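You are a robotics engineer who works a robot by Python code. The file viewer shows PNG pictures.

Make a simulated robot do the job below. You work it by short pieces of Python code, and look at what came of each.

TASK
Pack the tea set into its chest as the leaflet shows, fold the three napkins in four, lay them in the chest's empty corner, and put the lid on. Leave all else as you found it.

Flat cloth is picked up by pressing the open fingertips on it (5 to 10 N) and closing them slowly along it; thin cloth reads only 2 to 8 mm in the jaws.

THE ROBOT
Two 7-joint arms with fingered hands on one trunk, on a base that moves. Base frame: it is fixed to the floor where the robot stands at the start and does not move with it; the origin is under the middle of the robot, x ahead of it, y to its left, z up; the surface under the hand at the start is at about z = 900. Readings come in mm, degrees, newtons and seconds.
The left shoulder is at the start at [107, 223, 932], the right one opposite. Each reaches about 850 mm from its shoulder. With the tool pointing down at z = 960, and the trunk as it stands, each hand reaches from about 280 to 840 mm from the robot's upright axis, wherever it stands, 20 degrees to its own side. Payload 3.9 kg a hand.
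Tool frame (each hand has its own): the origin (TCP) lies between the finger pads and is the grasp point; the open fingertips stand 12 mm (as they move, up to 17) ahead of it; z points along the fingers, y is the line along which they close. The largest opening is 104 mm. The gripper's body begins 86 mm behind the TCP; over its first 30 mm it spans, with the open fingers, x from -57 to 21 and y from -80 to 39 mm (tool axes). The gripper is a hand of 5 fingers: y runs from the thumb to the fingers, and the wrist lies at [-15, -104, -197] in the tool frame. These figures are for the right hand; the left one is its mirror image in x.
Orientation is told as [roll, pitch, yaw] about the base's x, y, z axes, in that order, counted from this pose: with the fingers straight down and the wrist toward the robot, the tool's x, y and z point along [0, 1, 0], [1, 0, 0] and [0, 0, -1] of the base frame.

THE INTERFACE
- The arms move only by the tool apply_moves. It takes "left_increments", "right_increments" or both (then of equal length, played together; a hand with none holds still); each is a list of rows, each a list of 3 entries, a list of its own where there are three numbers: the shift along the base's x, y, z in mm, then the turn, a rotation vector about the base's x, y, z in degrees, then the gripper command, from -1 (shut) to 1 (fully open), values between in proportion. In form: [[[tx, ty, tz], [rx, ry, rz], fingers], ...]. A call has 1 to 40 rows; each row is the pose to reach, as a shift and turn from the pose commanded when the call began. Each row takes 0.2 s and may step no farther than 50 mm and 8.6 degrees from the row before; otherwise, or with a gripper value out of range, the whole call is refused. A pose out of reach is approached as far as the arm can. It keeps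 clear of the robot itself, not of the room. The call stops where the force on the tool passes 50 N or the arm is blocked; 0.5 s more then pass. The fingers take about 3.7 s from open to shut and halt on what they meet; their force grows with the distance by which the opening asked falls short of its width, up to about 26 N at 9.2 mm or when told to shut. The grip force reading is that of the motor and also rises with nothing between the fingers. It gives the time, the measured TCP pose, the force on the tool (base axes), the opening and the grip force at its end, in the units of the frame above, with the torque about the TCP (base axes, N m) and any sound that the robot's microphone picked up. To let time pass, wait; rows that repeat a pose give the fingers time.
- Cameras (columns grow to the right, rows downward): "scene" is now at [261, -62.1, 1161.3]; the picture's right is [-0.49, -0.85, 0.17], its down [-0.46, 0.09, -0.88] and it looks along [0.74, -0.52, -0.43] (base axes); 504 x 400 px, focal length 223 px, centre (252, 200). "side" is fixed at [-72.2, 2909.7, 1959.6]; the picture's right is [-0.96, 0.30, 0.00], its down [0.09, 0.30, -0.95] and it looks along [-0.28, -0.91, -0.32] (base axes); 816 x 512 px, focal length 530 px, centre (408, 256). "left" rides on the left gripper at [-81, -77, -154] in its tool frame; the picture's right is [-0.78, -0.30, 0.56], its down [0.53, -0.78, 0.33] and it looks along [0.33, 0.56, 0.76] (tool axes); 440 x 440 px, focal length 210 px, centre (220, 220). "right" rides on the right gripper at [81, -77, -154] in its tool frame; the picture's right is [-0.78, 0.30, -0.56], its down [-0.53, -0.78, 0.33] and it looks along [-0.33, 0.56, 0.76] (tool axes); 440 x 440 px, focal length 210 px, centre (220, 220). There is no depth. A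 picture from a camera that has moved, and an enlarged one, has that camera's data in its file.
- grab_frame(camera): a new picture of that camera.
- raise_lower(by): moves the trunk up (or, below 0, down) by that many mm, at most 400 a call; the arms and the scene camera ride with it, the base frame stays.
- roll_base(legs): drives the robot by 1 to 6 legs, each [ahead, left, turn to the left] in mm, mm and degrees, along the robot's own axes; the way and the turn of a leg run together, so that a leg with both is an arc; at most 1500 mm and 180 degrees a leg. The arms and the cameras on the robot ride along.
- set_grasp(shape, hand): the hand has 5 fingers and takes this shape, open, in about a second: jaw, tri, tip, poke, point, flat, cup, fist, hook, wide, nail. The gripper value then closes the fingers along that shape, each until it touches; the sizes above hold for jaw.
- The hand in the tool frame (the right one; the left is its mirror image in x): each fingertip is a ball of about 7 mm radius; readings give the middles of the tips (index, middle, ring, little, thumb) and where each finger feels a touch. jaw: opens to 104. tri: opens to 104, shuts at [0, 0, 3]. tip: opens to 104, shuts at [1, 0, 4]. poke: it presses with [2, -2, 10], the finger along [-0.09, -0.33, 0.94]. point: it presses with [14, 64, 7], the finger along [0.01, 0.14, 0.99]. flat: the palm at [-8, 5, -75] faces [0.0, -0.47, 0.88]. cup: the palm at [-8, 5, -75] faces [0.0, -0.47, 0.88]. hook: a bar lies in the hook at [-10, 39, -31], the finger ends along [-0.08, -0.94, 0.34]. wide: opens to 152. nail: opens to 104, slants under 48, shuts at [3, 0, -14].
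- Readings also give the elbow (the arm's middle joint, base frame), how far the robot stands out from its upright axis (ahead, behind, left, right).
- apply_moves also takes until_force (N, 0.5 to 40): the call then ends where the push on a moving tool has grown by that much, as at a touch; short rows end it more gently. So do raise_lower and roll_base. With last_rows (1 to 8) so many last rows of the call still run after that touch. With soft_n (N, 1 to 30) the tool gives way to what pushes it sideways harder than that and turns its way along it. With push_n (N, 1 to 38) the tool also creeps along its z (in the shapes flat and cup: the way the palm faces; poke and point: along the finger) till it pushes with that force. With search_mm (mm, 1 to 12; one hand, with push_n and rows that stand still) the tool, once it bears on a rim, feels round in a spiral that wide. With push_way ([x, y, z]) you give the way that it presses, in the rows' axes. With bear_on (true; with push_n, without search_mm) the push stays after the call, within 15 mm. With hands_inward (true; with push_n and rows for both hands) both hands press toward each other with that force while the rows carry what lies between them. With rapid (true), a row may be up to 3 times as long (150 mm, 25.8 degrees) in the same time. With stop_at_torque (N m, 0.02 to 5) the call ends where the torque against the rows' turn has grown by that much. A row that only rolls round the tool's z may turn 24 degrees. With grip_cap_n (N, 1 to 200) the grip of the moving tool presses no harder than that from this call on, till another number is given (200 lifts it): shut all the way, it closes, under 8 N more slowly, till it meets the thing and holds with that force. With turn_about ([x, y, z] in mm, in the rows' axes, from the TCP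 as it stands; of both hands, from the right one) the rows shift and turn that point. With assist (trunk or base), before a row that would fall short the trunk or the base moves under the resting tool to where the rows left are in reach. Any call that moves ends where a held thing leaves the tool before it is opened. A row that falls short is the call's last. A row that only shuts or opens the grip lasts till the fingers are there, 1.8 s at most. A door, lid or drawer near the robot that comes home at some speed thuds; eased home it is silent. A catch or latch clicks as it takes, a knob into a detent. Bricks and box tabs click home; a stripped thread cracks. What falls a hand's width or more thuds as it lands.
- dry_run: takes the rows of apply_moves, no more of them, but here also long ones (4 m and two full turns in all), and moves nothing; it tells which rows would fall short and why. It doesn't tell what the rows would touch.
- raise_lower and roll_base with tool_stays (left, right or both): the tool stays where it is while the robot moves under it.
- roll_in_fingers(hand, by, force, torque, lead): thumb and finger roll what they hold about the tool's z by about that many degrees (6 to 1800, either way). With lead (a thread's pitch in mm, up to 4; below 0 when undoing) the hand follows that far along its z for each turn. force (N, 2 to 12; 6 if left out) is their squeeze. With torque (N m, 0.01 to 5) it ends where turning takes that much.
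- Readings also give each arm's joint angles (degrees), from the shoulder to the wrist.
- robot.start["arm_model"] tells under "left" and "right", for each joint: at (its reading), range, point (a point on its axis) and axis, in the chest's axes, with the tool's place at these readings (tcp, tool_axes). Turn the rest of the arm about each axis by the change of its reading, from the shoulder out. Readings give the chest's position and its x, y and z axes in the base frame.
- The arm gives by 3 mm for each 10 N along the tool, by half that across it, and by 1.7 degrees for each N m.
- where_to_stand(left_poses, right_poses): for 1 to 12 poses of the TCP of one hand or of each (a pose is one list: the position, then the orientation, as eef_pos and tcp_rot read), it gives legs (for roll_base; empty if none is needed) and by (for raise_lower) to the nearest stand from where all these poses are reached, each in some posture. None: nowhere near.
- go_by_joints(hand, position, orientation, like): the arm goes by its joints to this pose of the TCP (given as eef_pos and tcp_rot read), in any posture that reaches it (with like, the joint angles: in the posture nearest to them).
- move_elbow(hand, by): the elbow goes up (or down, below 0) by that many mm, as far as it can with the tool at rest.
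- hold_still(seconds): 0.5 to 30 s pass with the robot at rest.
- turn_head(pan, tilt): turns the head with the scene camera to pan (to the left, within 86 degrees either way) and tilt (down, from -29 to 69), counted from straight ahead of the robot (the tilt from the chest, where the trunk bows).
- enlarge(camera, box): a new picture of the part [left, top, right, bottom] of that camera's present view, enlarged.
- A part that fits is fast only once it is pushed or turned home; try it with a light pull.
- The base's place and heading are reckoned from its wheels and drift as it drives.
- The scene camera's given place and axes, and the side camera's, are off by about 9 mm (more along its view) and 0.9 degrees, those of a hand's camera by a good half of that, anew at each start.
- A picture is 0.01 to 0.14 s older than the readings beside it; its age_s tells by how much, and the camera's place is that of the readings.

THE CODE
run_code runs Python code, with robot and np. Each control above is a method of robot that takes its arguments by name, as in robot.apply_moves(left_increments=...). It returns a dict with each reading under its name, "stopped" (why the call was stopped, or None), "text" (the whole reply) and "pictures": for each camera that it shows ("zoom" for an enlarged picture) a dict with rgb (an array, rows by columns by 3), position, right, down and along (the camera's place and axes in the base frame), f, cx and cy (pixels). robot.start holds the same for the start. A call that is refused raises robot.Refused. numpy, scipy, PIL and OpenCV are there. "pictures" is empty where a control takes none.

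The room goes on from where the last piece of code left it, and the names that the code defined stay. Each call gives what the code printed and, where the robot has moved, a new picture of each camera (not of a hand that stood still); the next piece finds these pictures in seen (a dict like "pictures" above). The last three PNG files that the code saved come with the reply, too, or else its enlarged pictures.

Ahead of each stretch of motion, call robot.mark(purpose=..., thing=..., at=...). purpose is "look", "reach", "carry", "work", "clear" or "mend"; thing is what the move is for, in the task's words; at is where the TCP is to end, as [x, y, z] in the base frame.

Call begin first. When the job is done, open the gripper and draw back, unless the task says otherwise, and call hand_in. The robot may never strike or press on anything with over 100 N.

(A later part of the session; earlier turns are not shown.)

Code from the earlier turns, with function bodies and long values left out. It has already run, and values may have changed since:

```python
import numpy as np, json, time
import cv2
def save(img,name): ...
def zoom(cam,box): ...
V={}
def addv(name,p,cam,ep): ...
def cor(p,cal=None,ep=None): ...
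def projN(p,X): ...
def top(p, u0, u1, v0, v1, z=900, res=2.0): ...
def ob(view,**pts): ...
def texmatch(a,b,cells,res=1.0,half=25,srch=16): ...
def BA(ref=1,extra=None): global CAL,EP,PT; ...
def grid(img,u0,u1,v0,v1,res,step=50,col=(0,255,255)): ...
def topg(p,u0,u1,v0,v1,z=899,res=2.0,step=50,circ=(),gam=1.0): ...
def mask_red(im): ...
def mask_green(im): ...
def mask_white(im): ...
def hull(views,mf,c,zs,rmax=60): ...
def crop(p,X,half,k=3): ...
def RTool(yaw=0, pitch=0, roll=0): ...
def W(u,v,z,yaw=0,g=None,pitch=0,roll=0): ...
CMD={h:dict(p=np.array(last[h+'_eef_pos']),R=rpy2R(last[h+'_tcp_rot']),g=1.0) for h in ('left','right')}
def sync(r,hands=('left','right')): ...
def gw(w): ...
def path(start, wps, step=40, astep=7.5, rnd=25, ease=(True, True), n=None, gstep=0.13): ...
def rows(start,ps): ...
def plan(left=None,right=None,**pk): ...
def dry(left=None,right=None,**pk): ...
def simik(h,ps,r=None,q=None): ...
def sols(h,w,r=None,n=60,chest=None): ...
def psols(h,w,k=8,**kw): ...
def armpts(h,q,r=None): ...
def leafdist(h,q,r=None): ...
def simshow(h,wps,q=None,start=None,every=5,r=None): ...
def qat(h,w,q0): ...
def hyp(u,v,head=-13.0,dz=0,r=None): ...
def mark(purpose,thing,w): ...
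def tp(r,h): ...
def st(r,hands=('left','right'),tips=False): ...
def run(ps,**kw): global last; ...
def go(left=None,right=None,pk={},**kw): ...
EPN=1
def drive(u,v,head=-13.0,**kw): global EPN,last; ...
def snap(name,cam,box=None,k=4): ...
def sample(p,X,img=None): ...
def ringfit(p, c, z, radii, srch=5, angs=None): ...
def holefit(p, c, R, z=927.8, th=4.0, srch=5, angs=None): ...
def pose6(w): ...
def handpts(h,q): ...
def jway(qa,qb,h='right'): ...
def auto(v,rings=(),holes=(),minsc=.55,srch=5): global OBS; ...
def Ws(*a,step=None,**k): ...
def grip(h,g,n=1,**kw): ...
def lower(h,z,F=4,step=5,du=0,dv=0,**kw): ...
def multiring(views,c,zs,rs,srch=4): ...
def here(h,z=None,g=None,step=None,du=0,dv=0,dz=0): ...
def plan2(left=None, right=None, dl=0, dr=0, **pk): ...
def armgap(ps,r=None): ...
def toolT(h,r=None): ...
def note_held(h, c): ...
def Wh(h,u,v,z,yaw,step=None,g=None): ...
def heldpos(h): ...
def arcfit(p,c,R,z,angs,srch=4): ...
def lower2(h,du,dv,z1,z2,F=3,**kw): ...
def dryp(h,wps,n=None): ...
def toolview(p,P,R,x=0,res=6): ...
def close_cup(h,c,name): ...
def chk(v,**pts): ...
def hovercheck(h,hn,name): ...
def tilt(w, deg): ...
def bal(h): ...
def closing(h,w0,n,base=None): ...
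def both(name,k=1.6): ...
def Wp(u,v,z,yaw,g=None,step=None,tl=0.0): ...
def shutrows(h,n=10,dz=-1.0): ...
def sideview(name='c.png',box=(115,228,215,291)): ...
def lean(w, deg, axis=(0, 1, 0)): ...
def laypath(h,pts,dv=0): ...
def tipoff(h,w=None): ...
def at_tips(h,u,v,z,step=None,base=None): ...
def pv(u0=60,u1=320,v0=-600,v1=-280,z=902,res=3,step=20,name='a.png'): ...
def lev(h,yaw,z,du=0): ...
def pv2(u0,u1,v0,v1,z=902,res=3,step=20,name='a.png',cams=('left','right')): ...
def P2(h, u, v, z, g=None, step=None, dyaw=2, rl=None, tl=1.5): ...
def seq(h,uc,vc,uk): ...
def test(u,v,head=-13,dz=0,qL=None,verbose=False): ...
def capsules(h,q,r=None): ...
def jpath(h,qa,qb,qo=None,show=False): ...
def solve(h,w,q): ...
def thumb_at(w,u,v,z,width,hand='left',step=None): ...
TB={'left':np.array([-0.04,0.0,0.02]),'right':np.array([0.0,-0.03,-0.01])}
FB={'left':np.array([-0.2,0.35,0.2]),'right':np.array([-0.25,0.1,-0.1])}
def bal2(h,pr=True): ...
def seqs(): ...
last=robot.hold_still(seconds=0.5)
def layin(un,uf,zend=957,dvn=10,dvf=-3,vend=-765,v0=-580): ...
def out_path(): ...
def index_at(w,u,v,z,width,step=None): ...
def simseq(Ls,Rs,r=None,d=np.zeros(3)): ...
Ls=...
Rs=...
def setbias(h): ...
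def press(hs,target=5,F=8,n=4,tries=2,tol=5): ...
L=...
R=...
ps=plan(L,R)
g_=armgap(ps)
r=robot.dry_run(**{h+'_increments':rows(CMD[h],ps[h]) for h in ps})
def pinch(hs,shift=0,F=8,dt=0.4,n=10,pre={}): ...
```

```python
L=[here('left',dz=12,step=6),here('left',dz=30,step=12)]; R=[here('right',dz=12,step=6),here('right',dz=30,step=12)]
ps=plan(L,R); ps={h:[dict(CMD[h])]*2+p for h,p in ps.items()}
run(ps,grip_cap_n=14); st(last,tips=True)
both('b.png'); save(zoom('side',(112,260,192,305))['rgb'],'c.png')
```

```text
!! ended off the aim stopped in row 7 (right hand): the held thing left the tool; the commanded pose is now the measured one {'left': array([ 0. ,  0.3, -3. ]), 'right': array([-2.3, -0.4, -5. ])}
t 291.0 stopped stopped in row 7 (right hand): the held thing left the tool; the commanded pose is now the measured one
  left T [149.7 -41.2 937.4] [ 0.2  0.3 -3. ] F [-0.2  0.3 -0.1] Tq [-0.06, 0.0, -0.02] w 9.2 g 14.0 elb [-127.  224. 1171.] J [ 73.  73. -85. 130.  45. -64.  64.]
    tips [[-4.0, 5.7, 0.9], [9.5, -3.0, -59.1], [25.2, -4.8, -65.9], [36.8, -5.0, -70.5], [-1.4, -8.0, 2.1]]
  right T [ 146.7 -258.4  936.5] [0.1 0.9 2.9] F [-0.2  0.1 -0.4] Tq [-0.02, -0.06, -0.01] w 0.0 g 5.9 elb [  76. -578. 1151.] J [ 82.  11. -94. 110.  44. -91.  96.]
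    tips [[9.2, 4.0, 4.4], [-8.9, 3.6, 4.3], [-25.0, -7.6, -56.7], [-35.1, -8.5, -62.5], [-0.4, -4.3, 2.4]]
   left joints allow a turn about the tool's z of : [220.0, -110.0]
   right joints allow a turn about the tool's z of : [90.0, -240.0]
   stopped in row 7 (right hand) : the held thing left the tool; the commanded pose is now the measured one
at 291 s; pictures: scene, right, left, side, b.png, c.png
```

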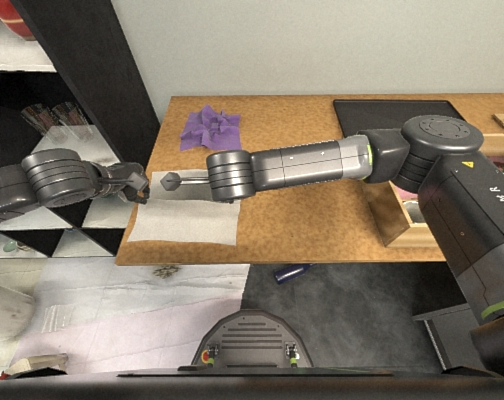

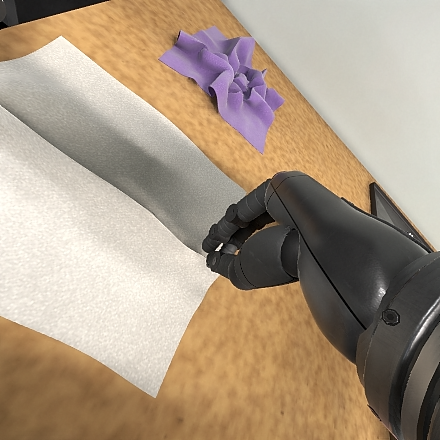

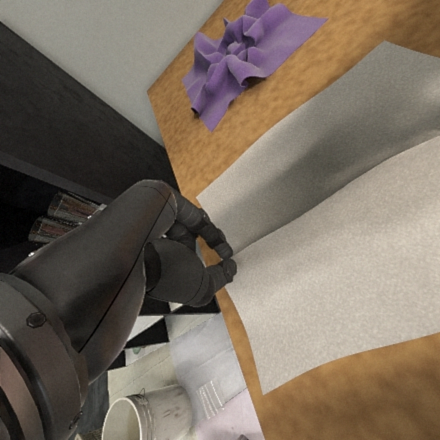

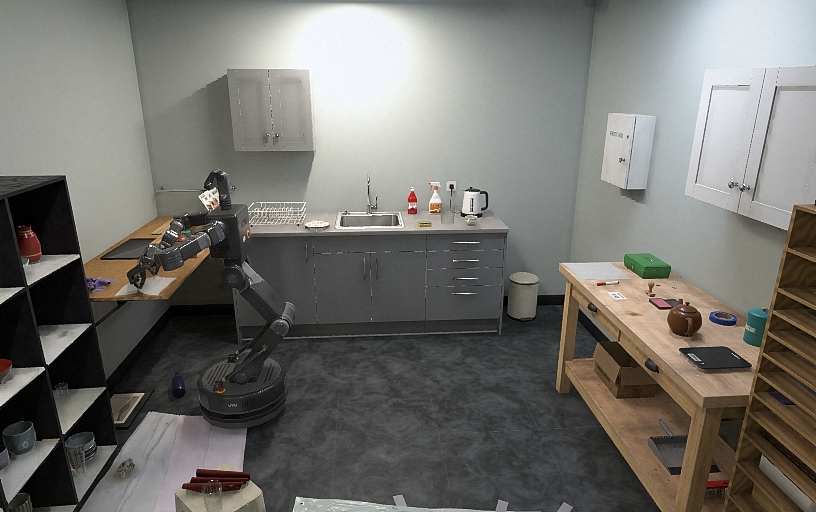

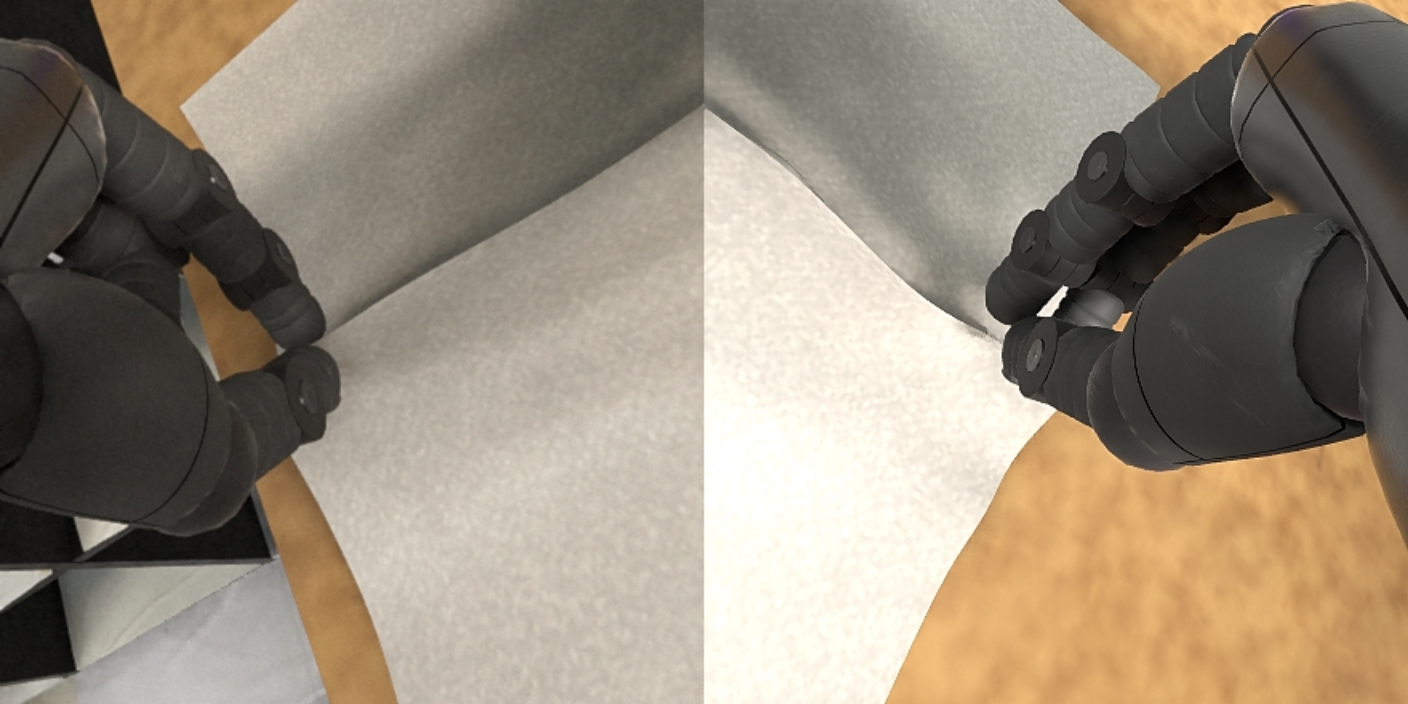

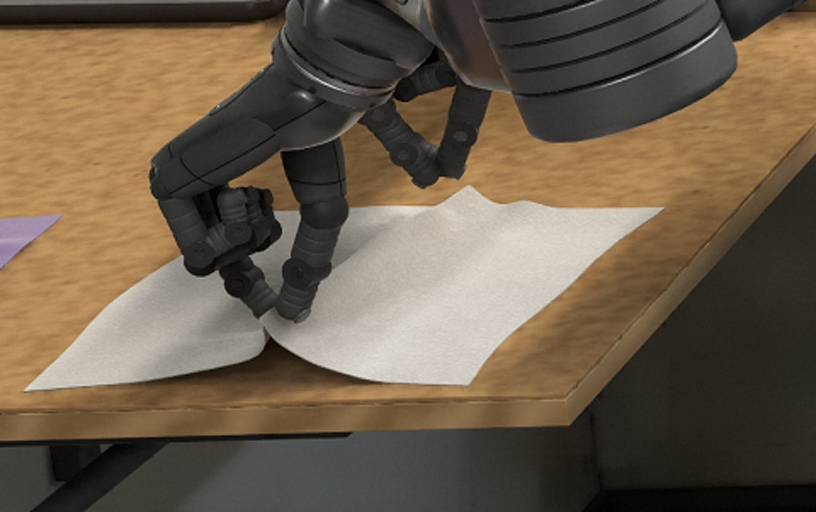

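```python
snap('pl','left',None,3); snap('pr','right',None,3)
save(np.hstack([topg(V[k],0,320,-330,20,900.5,2.5,25) for k in ('pl','pr')]),'a.png')
zs=zoom('side',(140,270,180,290)); save(zs['rgb'],'c.png')
p=cor(addv('tmp',zs,'side',EPN) or V['tmp']) if False else None
```

```text
at 291 s; pictures: a.png, c.png
```

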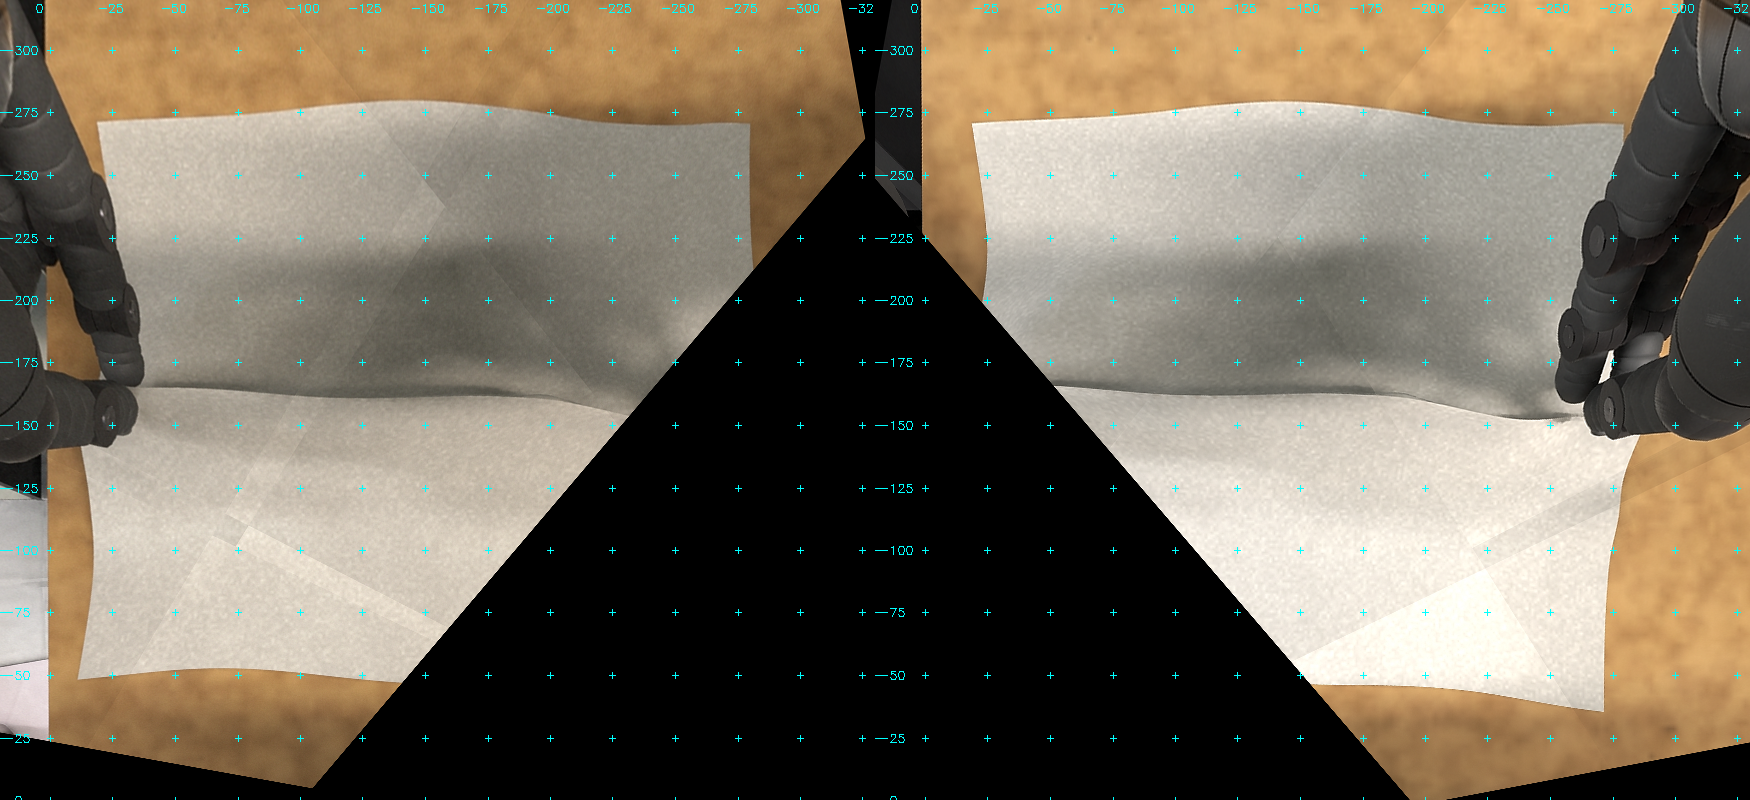

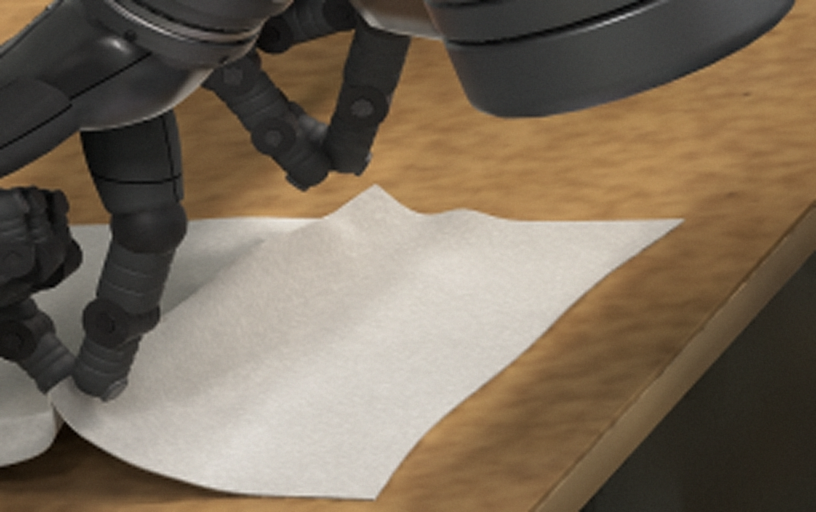

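```python
mark('mend','white napkin',W(146,-258,912))
R=[Ws(146,-258,934,3,g=gw(27),step=10),Ws(146,-258,913.5,3,step=8)]
ps=plan(right=R,gstep=0.105); run(ps); st(last,['right'])
run({'right':[dict(CMD['right'])]*3},push_n=7); bal2('right')
pinch(['right'],F=7,dt=0.3)
both('b.png'); save(zoom('side',(112,260,192,305))['rgb'],'c.png')
snap('pr','right',None,3); save(topg(V['pr'],0,320,-330,20,900.5,2.5,25),'a.png')
```

```text
t 293.2 stopped None
  right T [ 145.9 -257.8  913.4] [ 0.1 -0.2  2.9] F [-0.1 -0.1 -0.3] Tq [0.02, -0.05, 0.01] w 24.4 g 0.0 elb [  74. -576. 1137.] J [ 79.  11. -97. 110.  39. -90.  97.]
   right joints allow a turn about the tool's z of : [90.0, -240.0]
right push 8.9 cop y -11 x 1 Fy -0.5
t 297.9 stopped None
  right T [ 145.7 -257.1  911.5] [0.1 0.4 3. ] F [-1.9  0.8  6.9] Tq [0.03, 0.07, -0.01] w 0.5 g 7.3 elb [  73. -576. 1135.] J [ 79.  11. -96. 109.  40. -90.  97.]
    tips [[8.7, 0.4, 2.9], [-9.3, 0.6, 3.8], [-25.8, -3.9, -65.8], [-36.9, -6.4, -70.9], [-1.4, -13.1, 1.3]]
   right_touch : [None, None, None, None, [2.6, -16.4, 12.3]]
   right joints allow a turn about the tool's z of : [90.0, -240.0]
at 298 s; pictures: scene, right, side, b.png, c.png, a.png
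```

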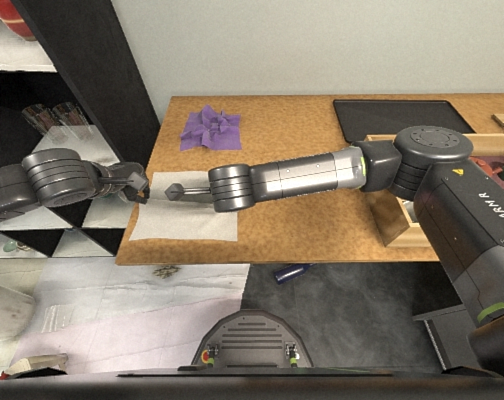

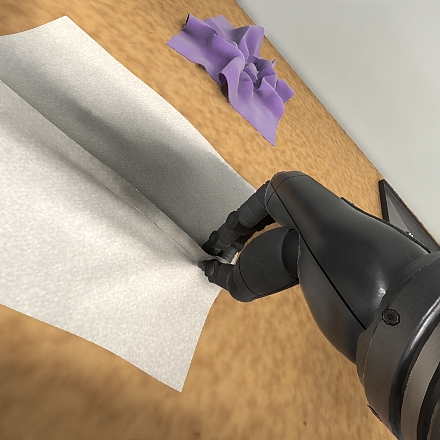

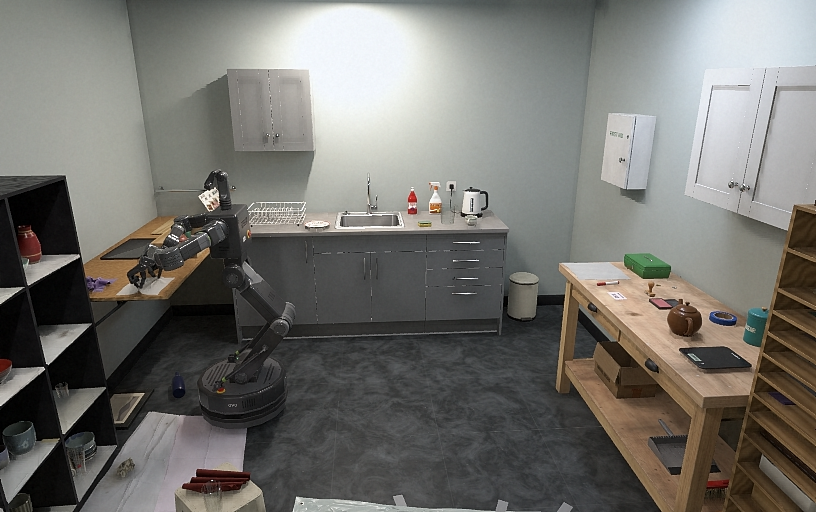

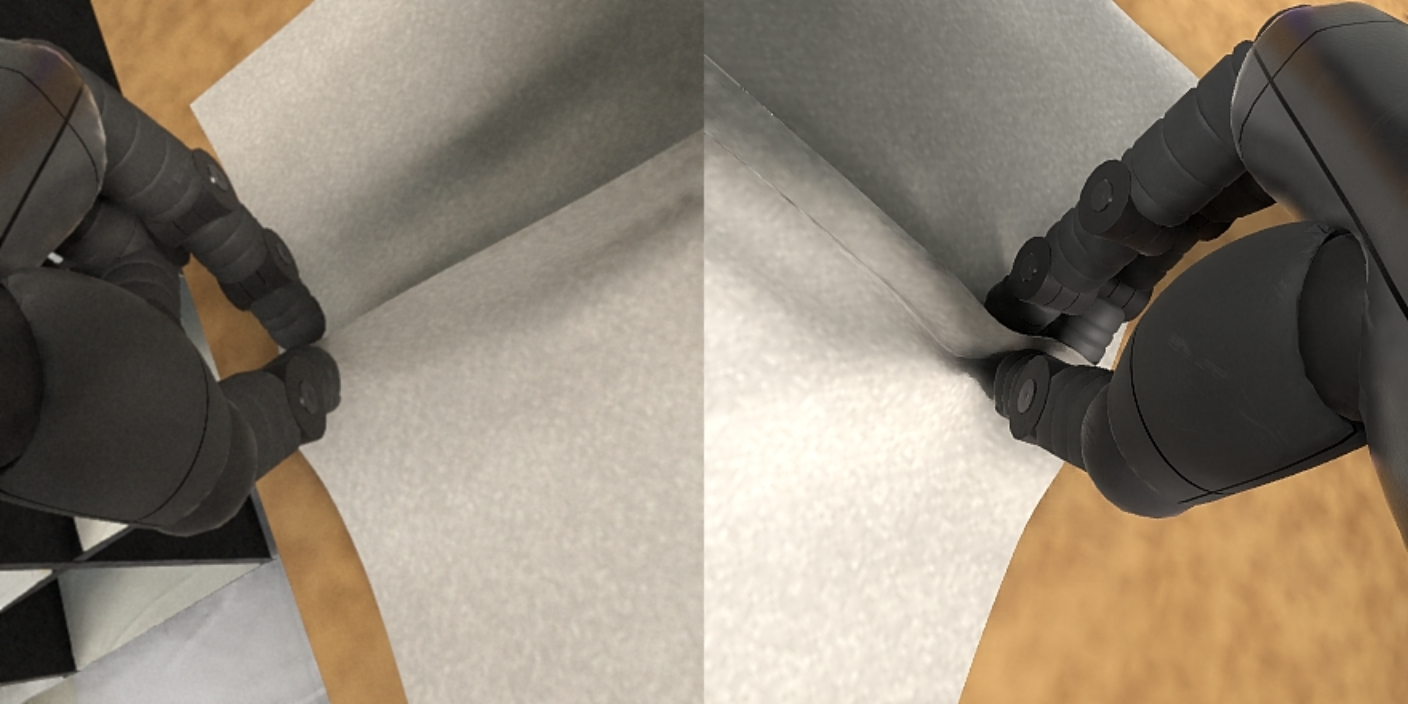

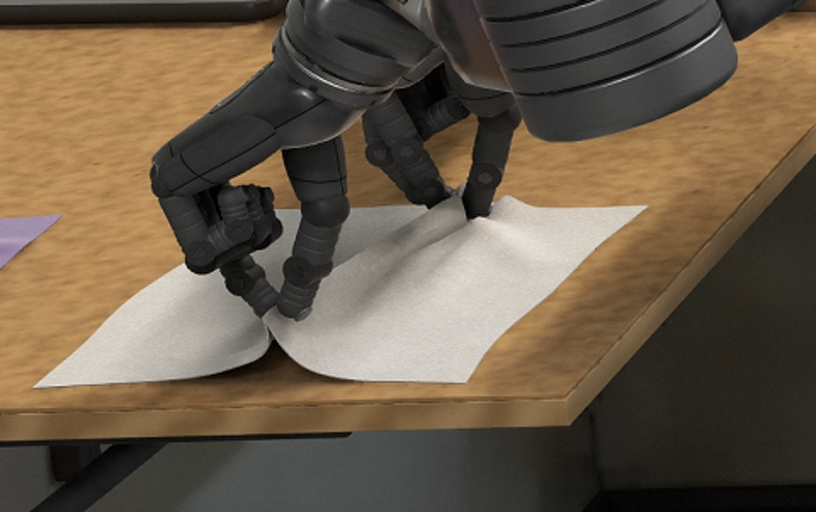

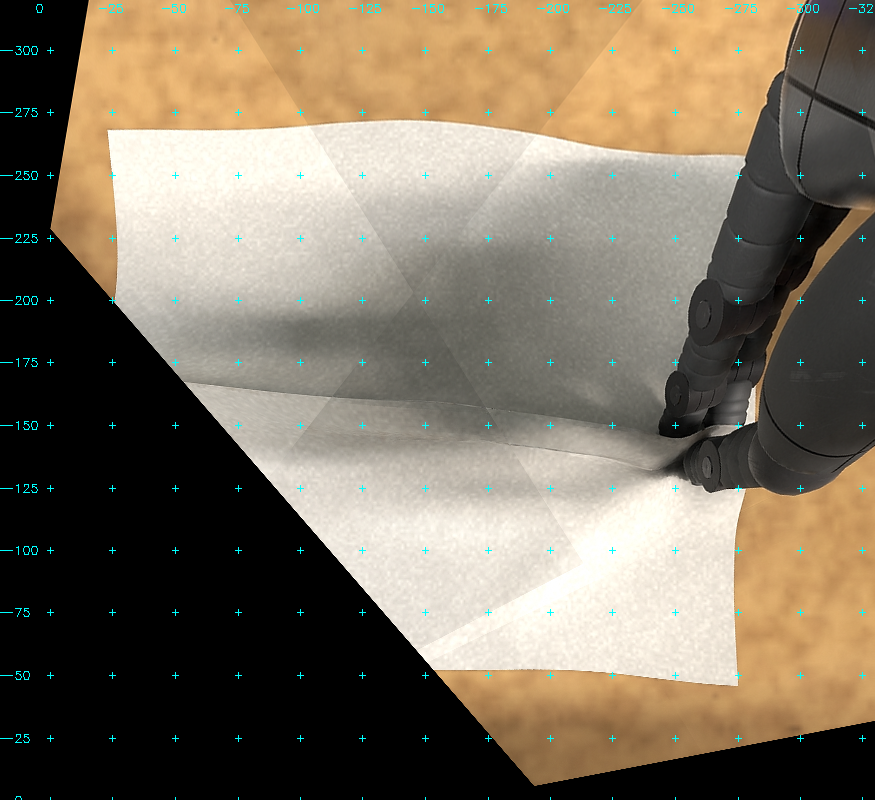

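```python
mark('work','white napkin',W(118,-222,1052))
L=[here('left',dz=4,step=4),Ws(148,-43,975,-3,step=16),Ws(143,-60,1045,-3,step=24),Ws(125,-160,1062,-3,step=30),Ws(116,-222,1056,-3,step=24)]
R=[here('right',dz=22,step=8),Ws(148,-257,975,3,step=16),Ws(148,-274,1045,3,step=24),Ws(130,-374,1062,3,step=30),Ws(121,-436,1056,3,step=24)]
# keep both hands in step: same timing from the second way point on
pl=path(CMD['left'],L[:2],n=6,rnd=0); pr=path(CMD['right'],R[:2],n=6,rnd=0)
ql=path(pl[-1],L[2:]); qr=path(pr[-1],R[2:],n=len(ql))
ps={'left':pl+ql,'right':pr+qr}; print(len(ps['left'])); g_=armgap(ps)
run(ps,grip_cap_n=14); st(last)
save(zoom('side',(112,235,192,300))['rgb'],'c.png'); save(cv2.resize(zoom('scene',[160,110,350,260])['rgb'],None,fx=2,fy=2),'b.png')
```

```text
17
arm gap 16 {'left': 'err 0.3 leaf 972', 'right': 'err 0.5 leaf 539'}
!! ended off the aim None {'left': array([-0.2,  0.1, -0.2]), 'right': array([-0.2, -0.3, -4.1])}
t 301.7 stopped None
  left T [ 115.8 -221.9 1055.8] [ 0.2  0.1 -2.9] F [-0.3 -0.5  0.1] Tq [-0.08, 0.02, -0.03] w 9.2 g 13.7 elb [  33.  102. 1203.] J [ 90.  38. -78. 134.  60. -99.  88.]
  right T [ 120.8 -436.3 1051.9] [ 0.  -0.2  3. ] F [ 0.   1.1 -0.5] Tq [-0.01, -0.02, -0.02] w 0.0 g 13.5 elb [  -2. -750. 1204.] J [ 90.  45. -79. 135.  60. -94.  82.]
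   left joints allow a turn about the tool's z of : [250.0, -120.0]
   right joints allow a turn about the tool's z of : [120.0, -240.0]
at 302 s; pictures: scene, right, left, side, c.png, b.png
```

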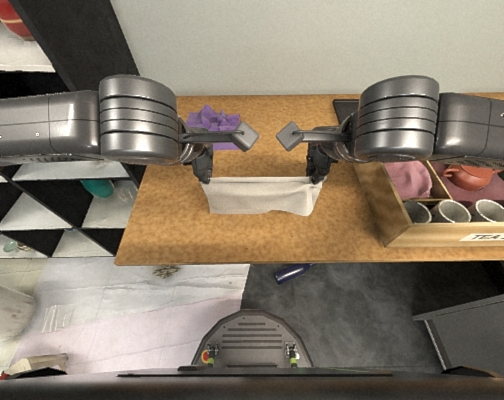

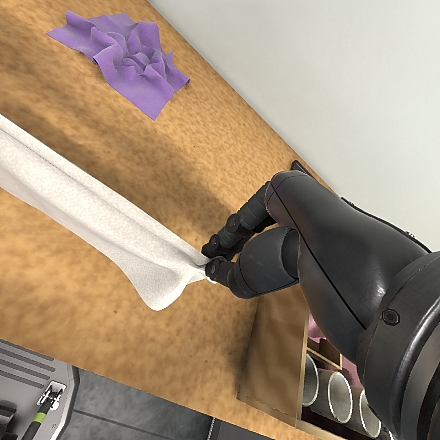

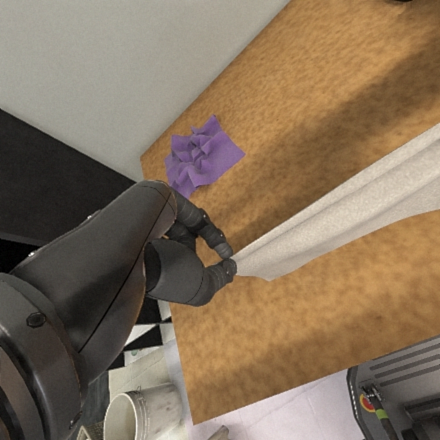

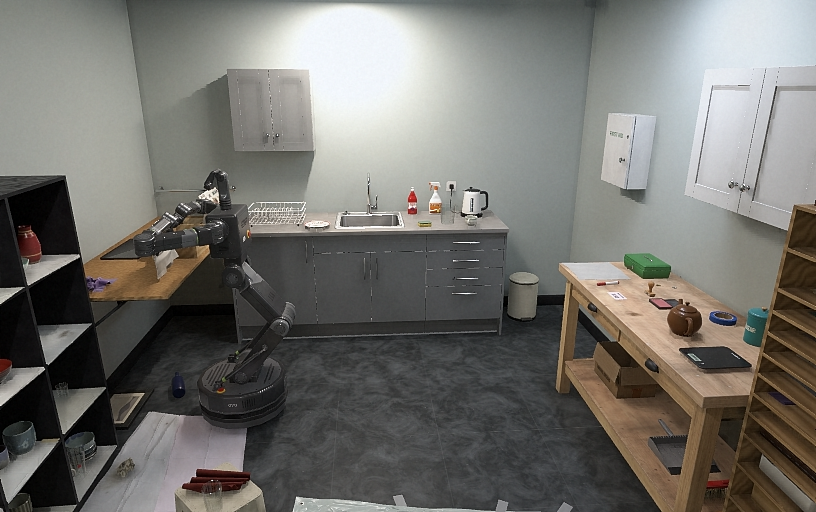

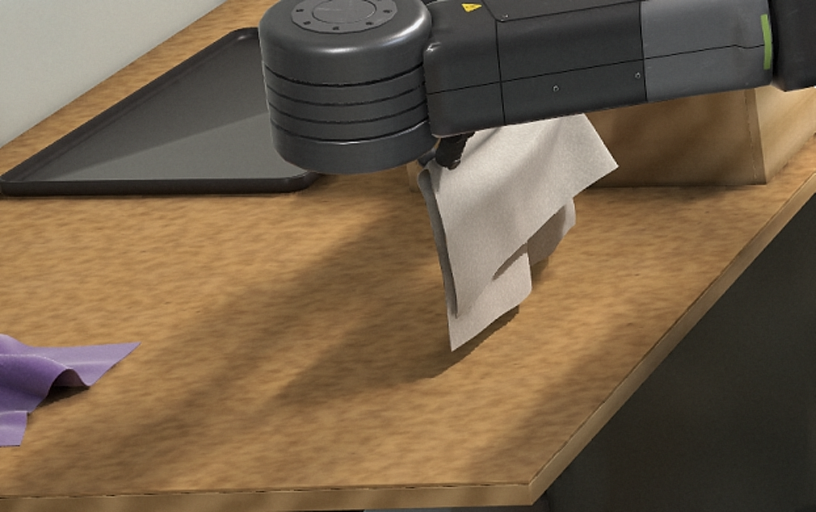

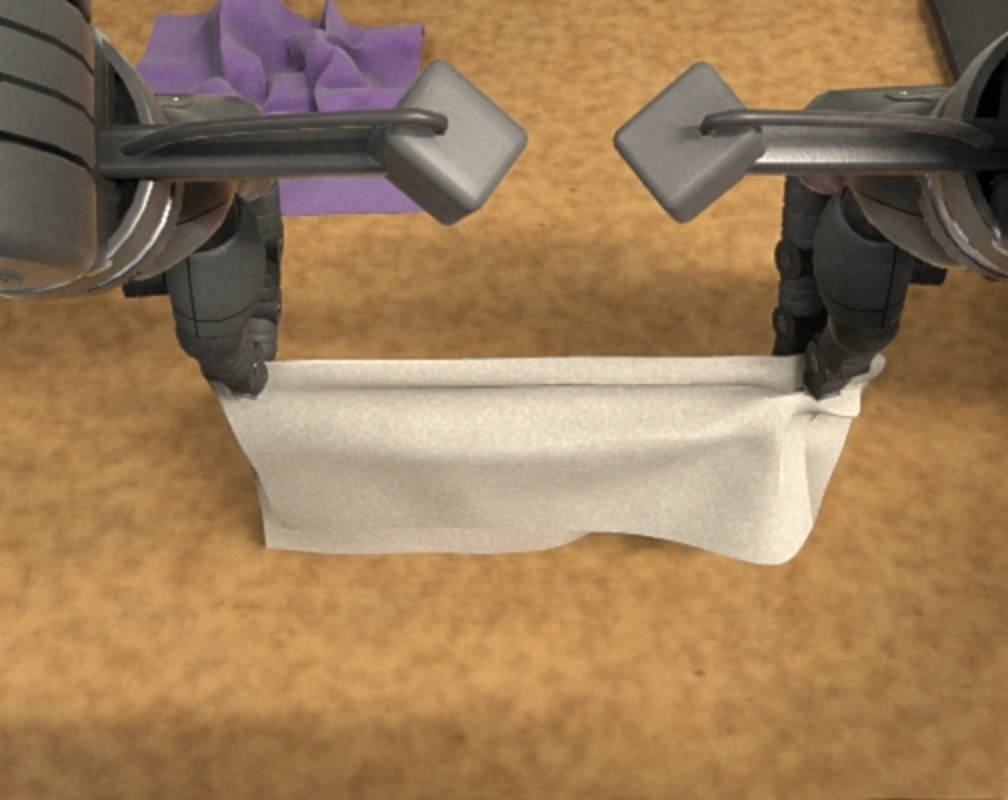

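```python
pts=[(14,1034,3,18),(58,992,10,18),(112,952,18,18),(158,923,25,14)]
L=laypath('left',pts); R=laypath('right',pts,dv=1)
mark('work','white napkin',L[-1])
ps=plan(L,R); print(len(ps['left'])); g_=armgap(ps); run(ps); st(last)
snap('pl','left',None,3); snap('pr','right',None,3)
save(np.hstack([topg(V[k],100,340,-490,-170,902,3,20) for k in ('pl','pr')]),'a.png')
save(zoom('side',(112,250,192,300))['rgb'],'c.png')
```

```text
14
arm gap 15 {'left': 'err 0.5 leaf 960', 'right': 'err 0.5 leaf 536'}
t 305.4 stopped None
  left T [ 273.5 -221.9  923.4] [-1.2 25.2 -3.4] F [-0.6 -1.3  0. ] Tq [-0.05, -0.06, 0.01] w 8.4 g 13.7 elb [  64.   29. 1149.] J [ 80.  24. -83.  76.  71. -81.  50.]
  right T [ 278.8 -435.2  923.1] [ 1.1 24.8  3.2] F [-0.6  0.7  0.1] Tq [0.05, -0.09, 0.0] w 0.0 g 13.9 elb [  52. -659. 1154.] J [ 81.  26. -84.  75.  72. -80.  46.]
   left joints allow a turn about the tool's z of : [90.0, -80.0]
   right joints allow a turn about the tool's z of : [90.0, -80.0]
at 305 s; pictures: scene, right, left, side, a.png, c.png
```

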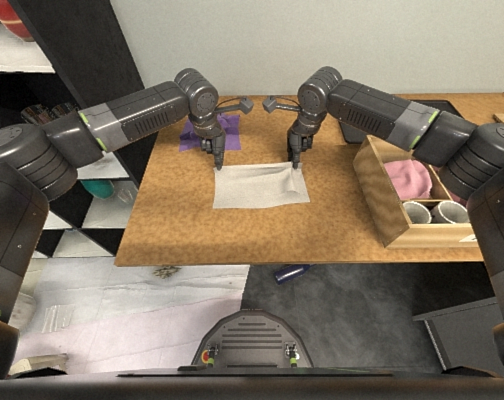

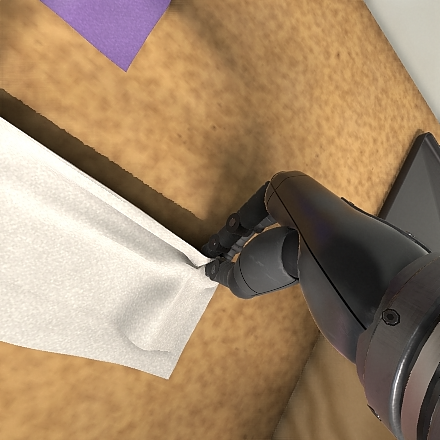

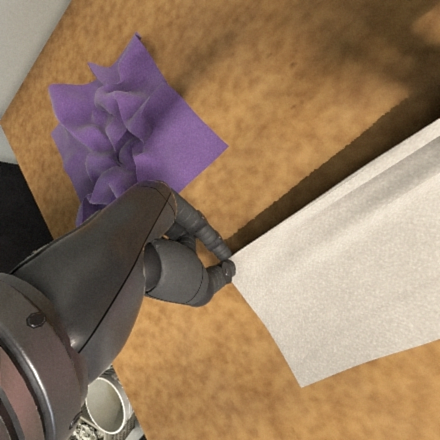

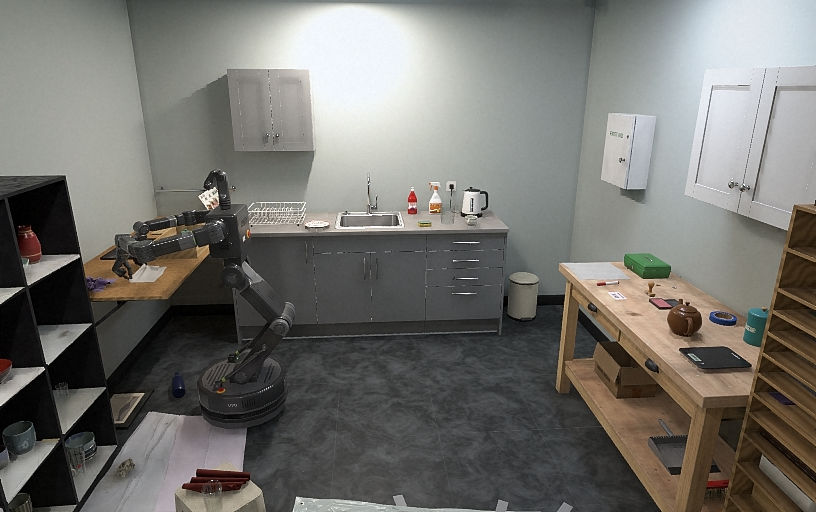

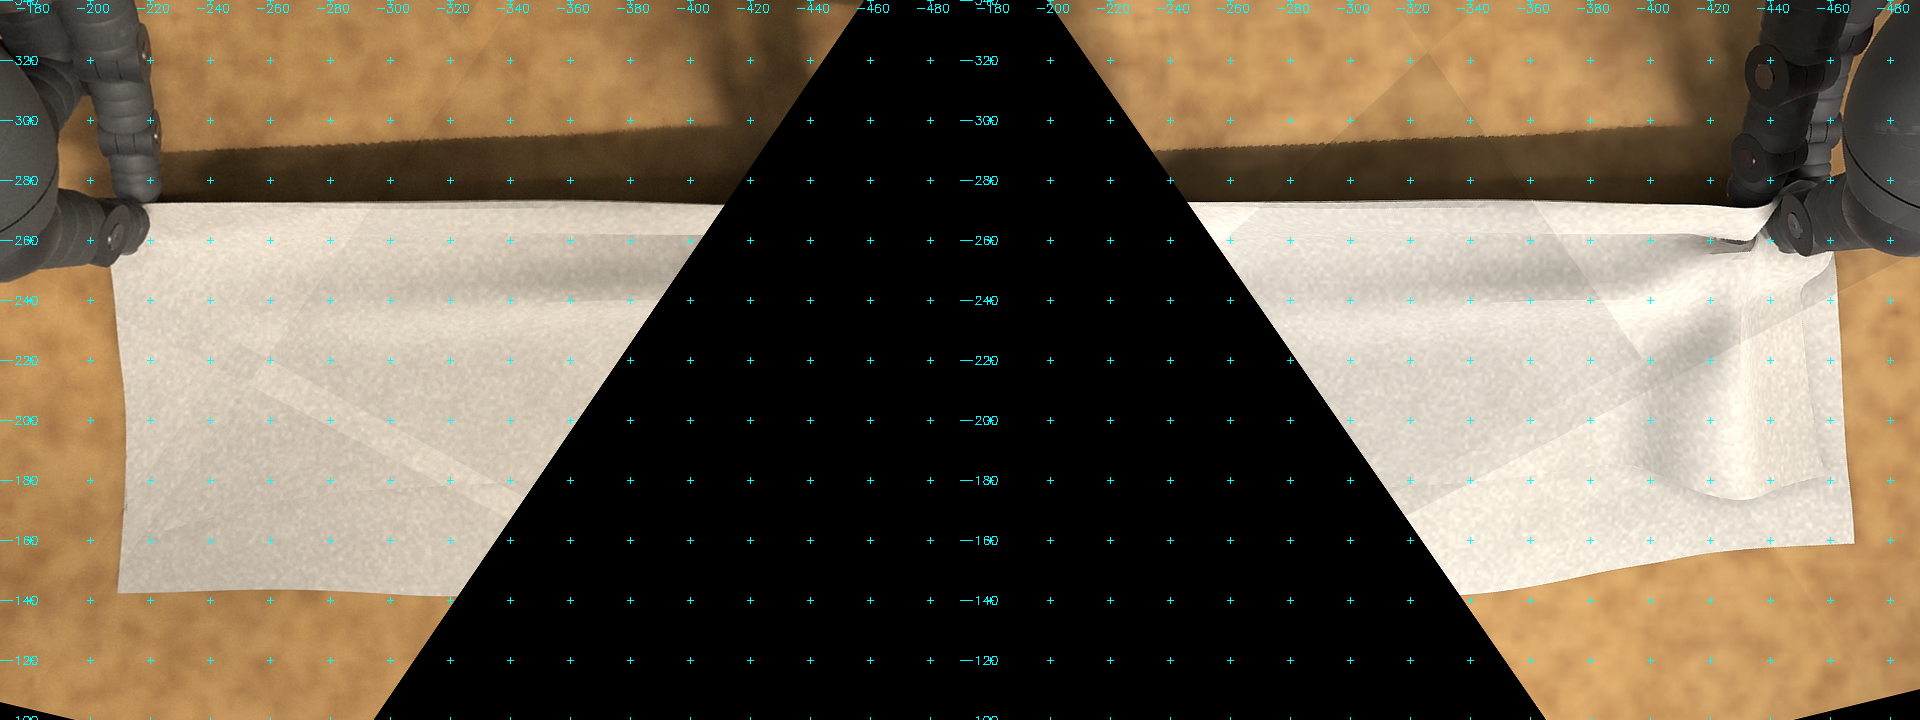

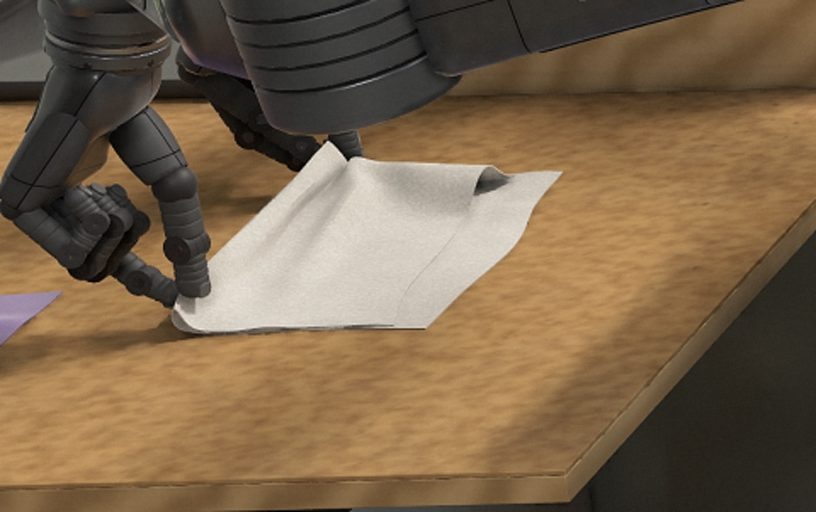

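```python
mark('reach','white napkin',W(156,-338,940))
L=[here('left',du=10,dz=1,g=gw(18),step=4),here('left',du=28,dz=6,g=gw(26),step=9),lean(Ws(290,-220,965,-15,g=gw(36),step=25),15),Ws(200,-255,975,-60,g=gw(40),step=35),P2('left',156,-336,945,step=30,dyaw=0,rl=-2,tl=-0.7)]
R=[here('right',du=10,dz=1,g=gw(18),step=4),here('right',du=28,dz=6,g=gw(26),step=9),lean(Ws(300,-440,965,15,g=gw(34),step=25),15),Ws(280,-420,975,60,g=gw(34),step=35),P2('right',260,-338,948,step=30,dyaw=0,rl=0,tl=0)]
ps=plan(L,R); print(len(ps['left'])); g_=armgap(ps)
r=robot.dry_run(**{h+'_increments':rows(CMD[h],ps[h]) for h in ps}); print(r['text'][:200])
if g_>10 and 'short' not in r['text']:
    run(ps); st(last)
    snap('pl','left',None,3); snap('pr','right',None,3); snap('ps','scene',[190,140,330,225],6)
    save(np.hstack([topg(V[k],100,340,-490,-170,902,3,20) for k in ('pl','pr')]),'a.png'); save(topg(V['ps'],100,340,-490,-170,902,3,20),'b.png')
    save(zoom('side',(112,250,192,300))['rgb'],'c.png')
```

```text
19
arm gap 15 {'left': 'err 0.3 leaf 927', 'right': 'err 0.3 leaf 559'}
every row is in reach
left fingertips at the last pose, as now bent (base frame): [[454.0, -268.0, 943.0], [466.0, -260.0, 1004.0], [481.0, -263.0, 1012.0], [493.0, -265.0, 1016.0], [460.0, -255.0, 94
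t 309.7 stopped None
  left T [ 155.7 -336.1  945. ] [  1.8  -0.6 -90.2] F [-0.2  0.6  0.1] Tq [-0.07, -0.01, 0.02] w 40.1 g 0.1 elb [  47.   53. 1121.] J [ 74.  28. -80. 100.  88. -59. -24.]
  right T [ 260.1 -338.8  948.4] [-0.2  0.  90.1] F [-0.1 -0.1 -0.3] Tq [0.04, -0.03, -0.01] w 33.0 g 0.1 elb [  53. -642. 1124.] J [ 75.  23. -73.  72.  99. -69. -48.]
   left joints allow a turn about the tool's z of : [90.0, -170.0]
   right joints allow a turn about the tool's z of : [100.0, -60.0]
at 310 s; pictures: scene, right, left, side, a.png, b.png, c.png
```

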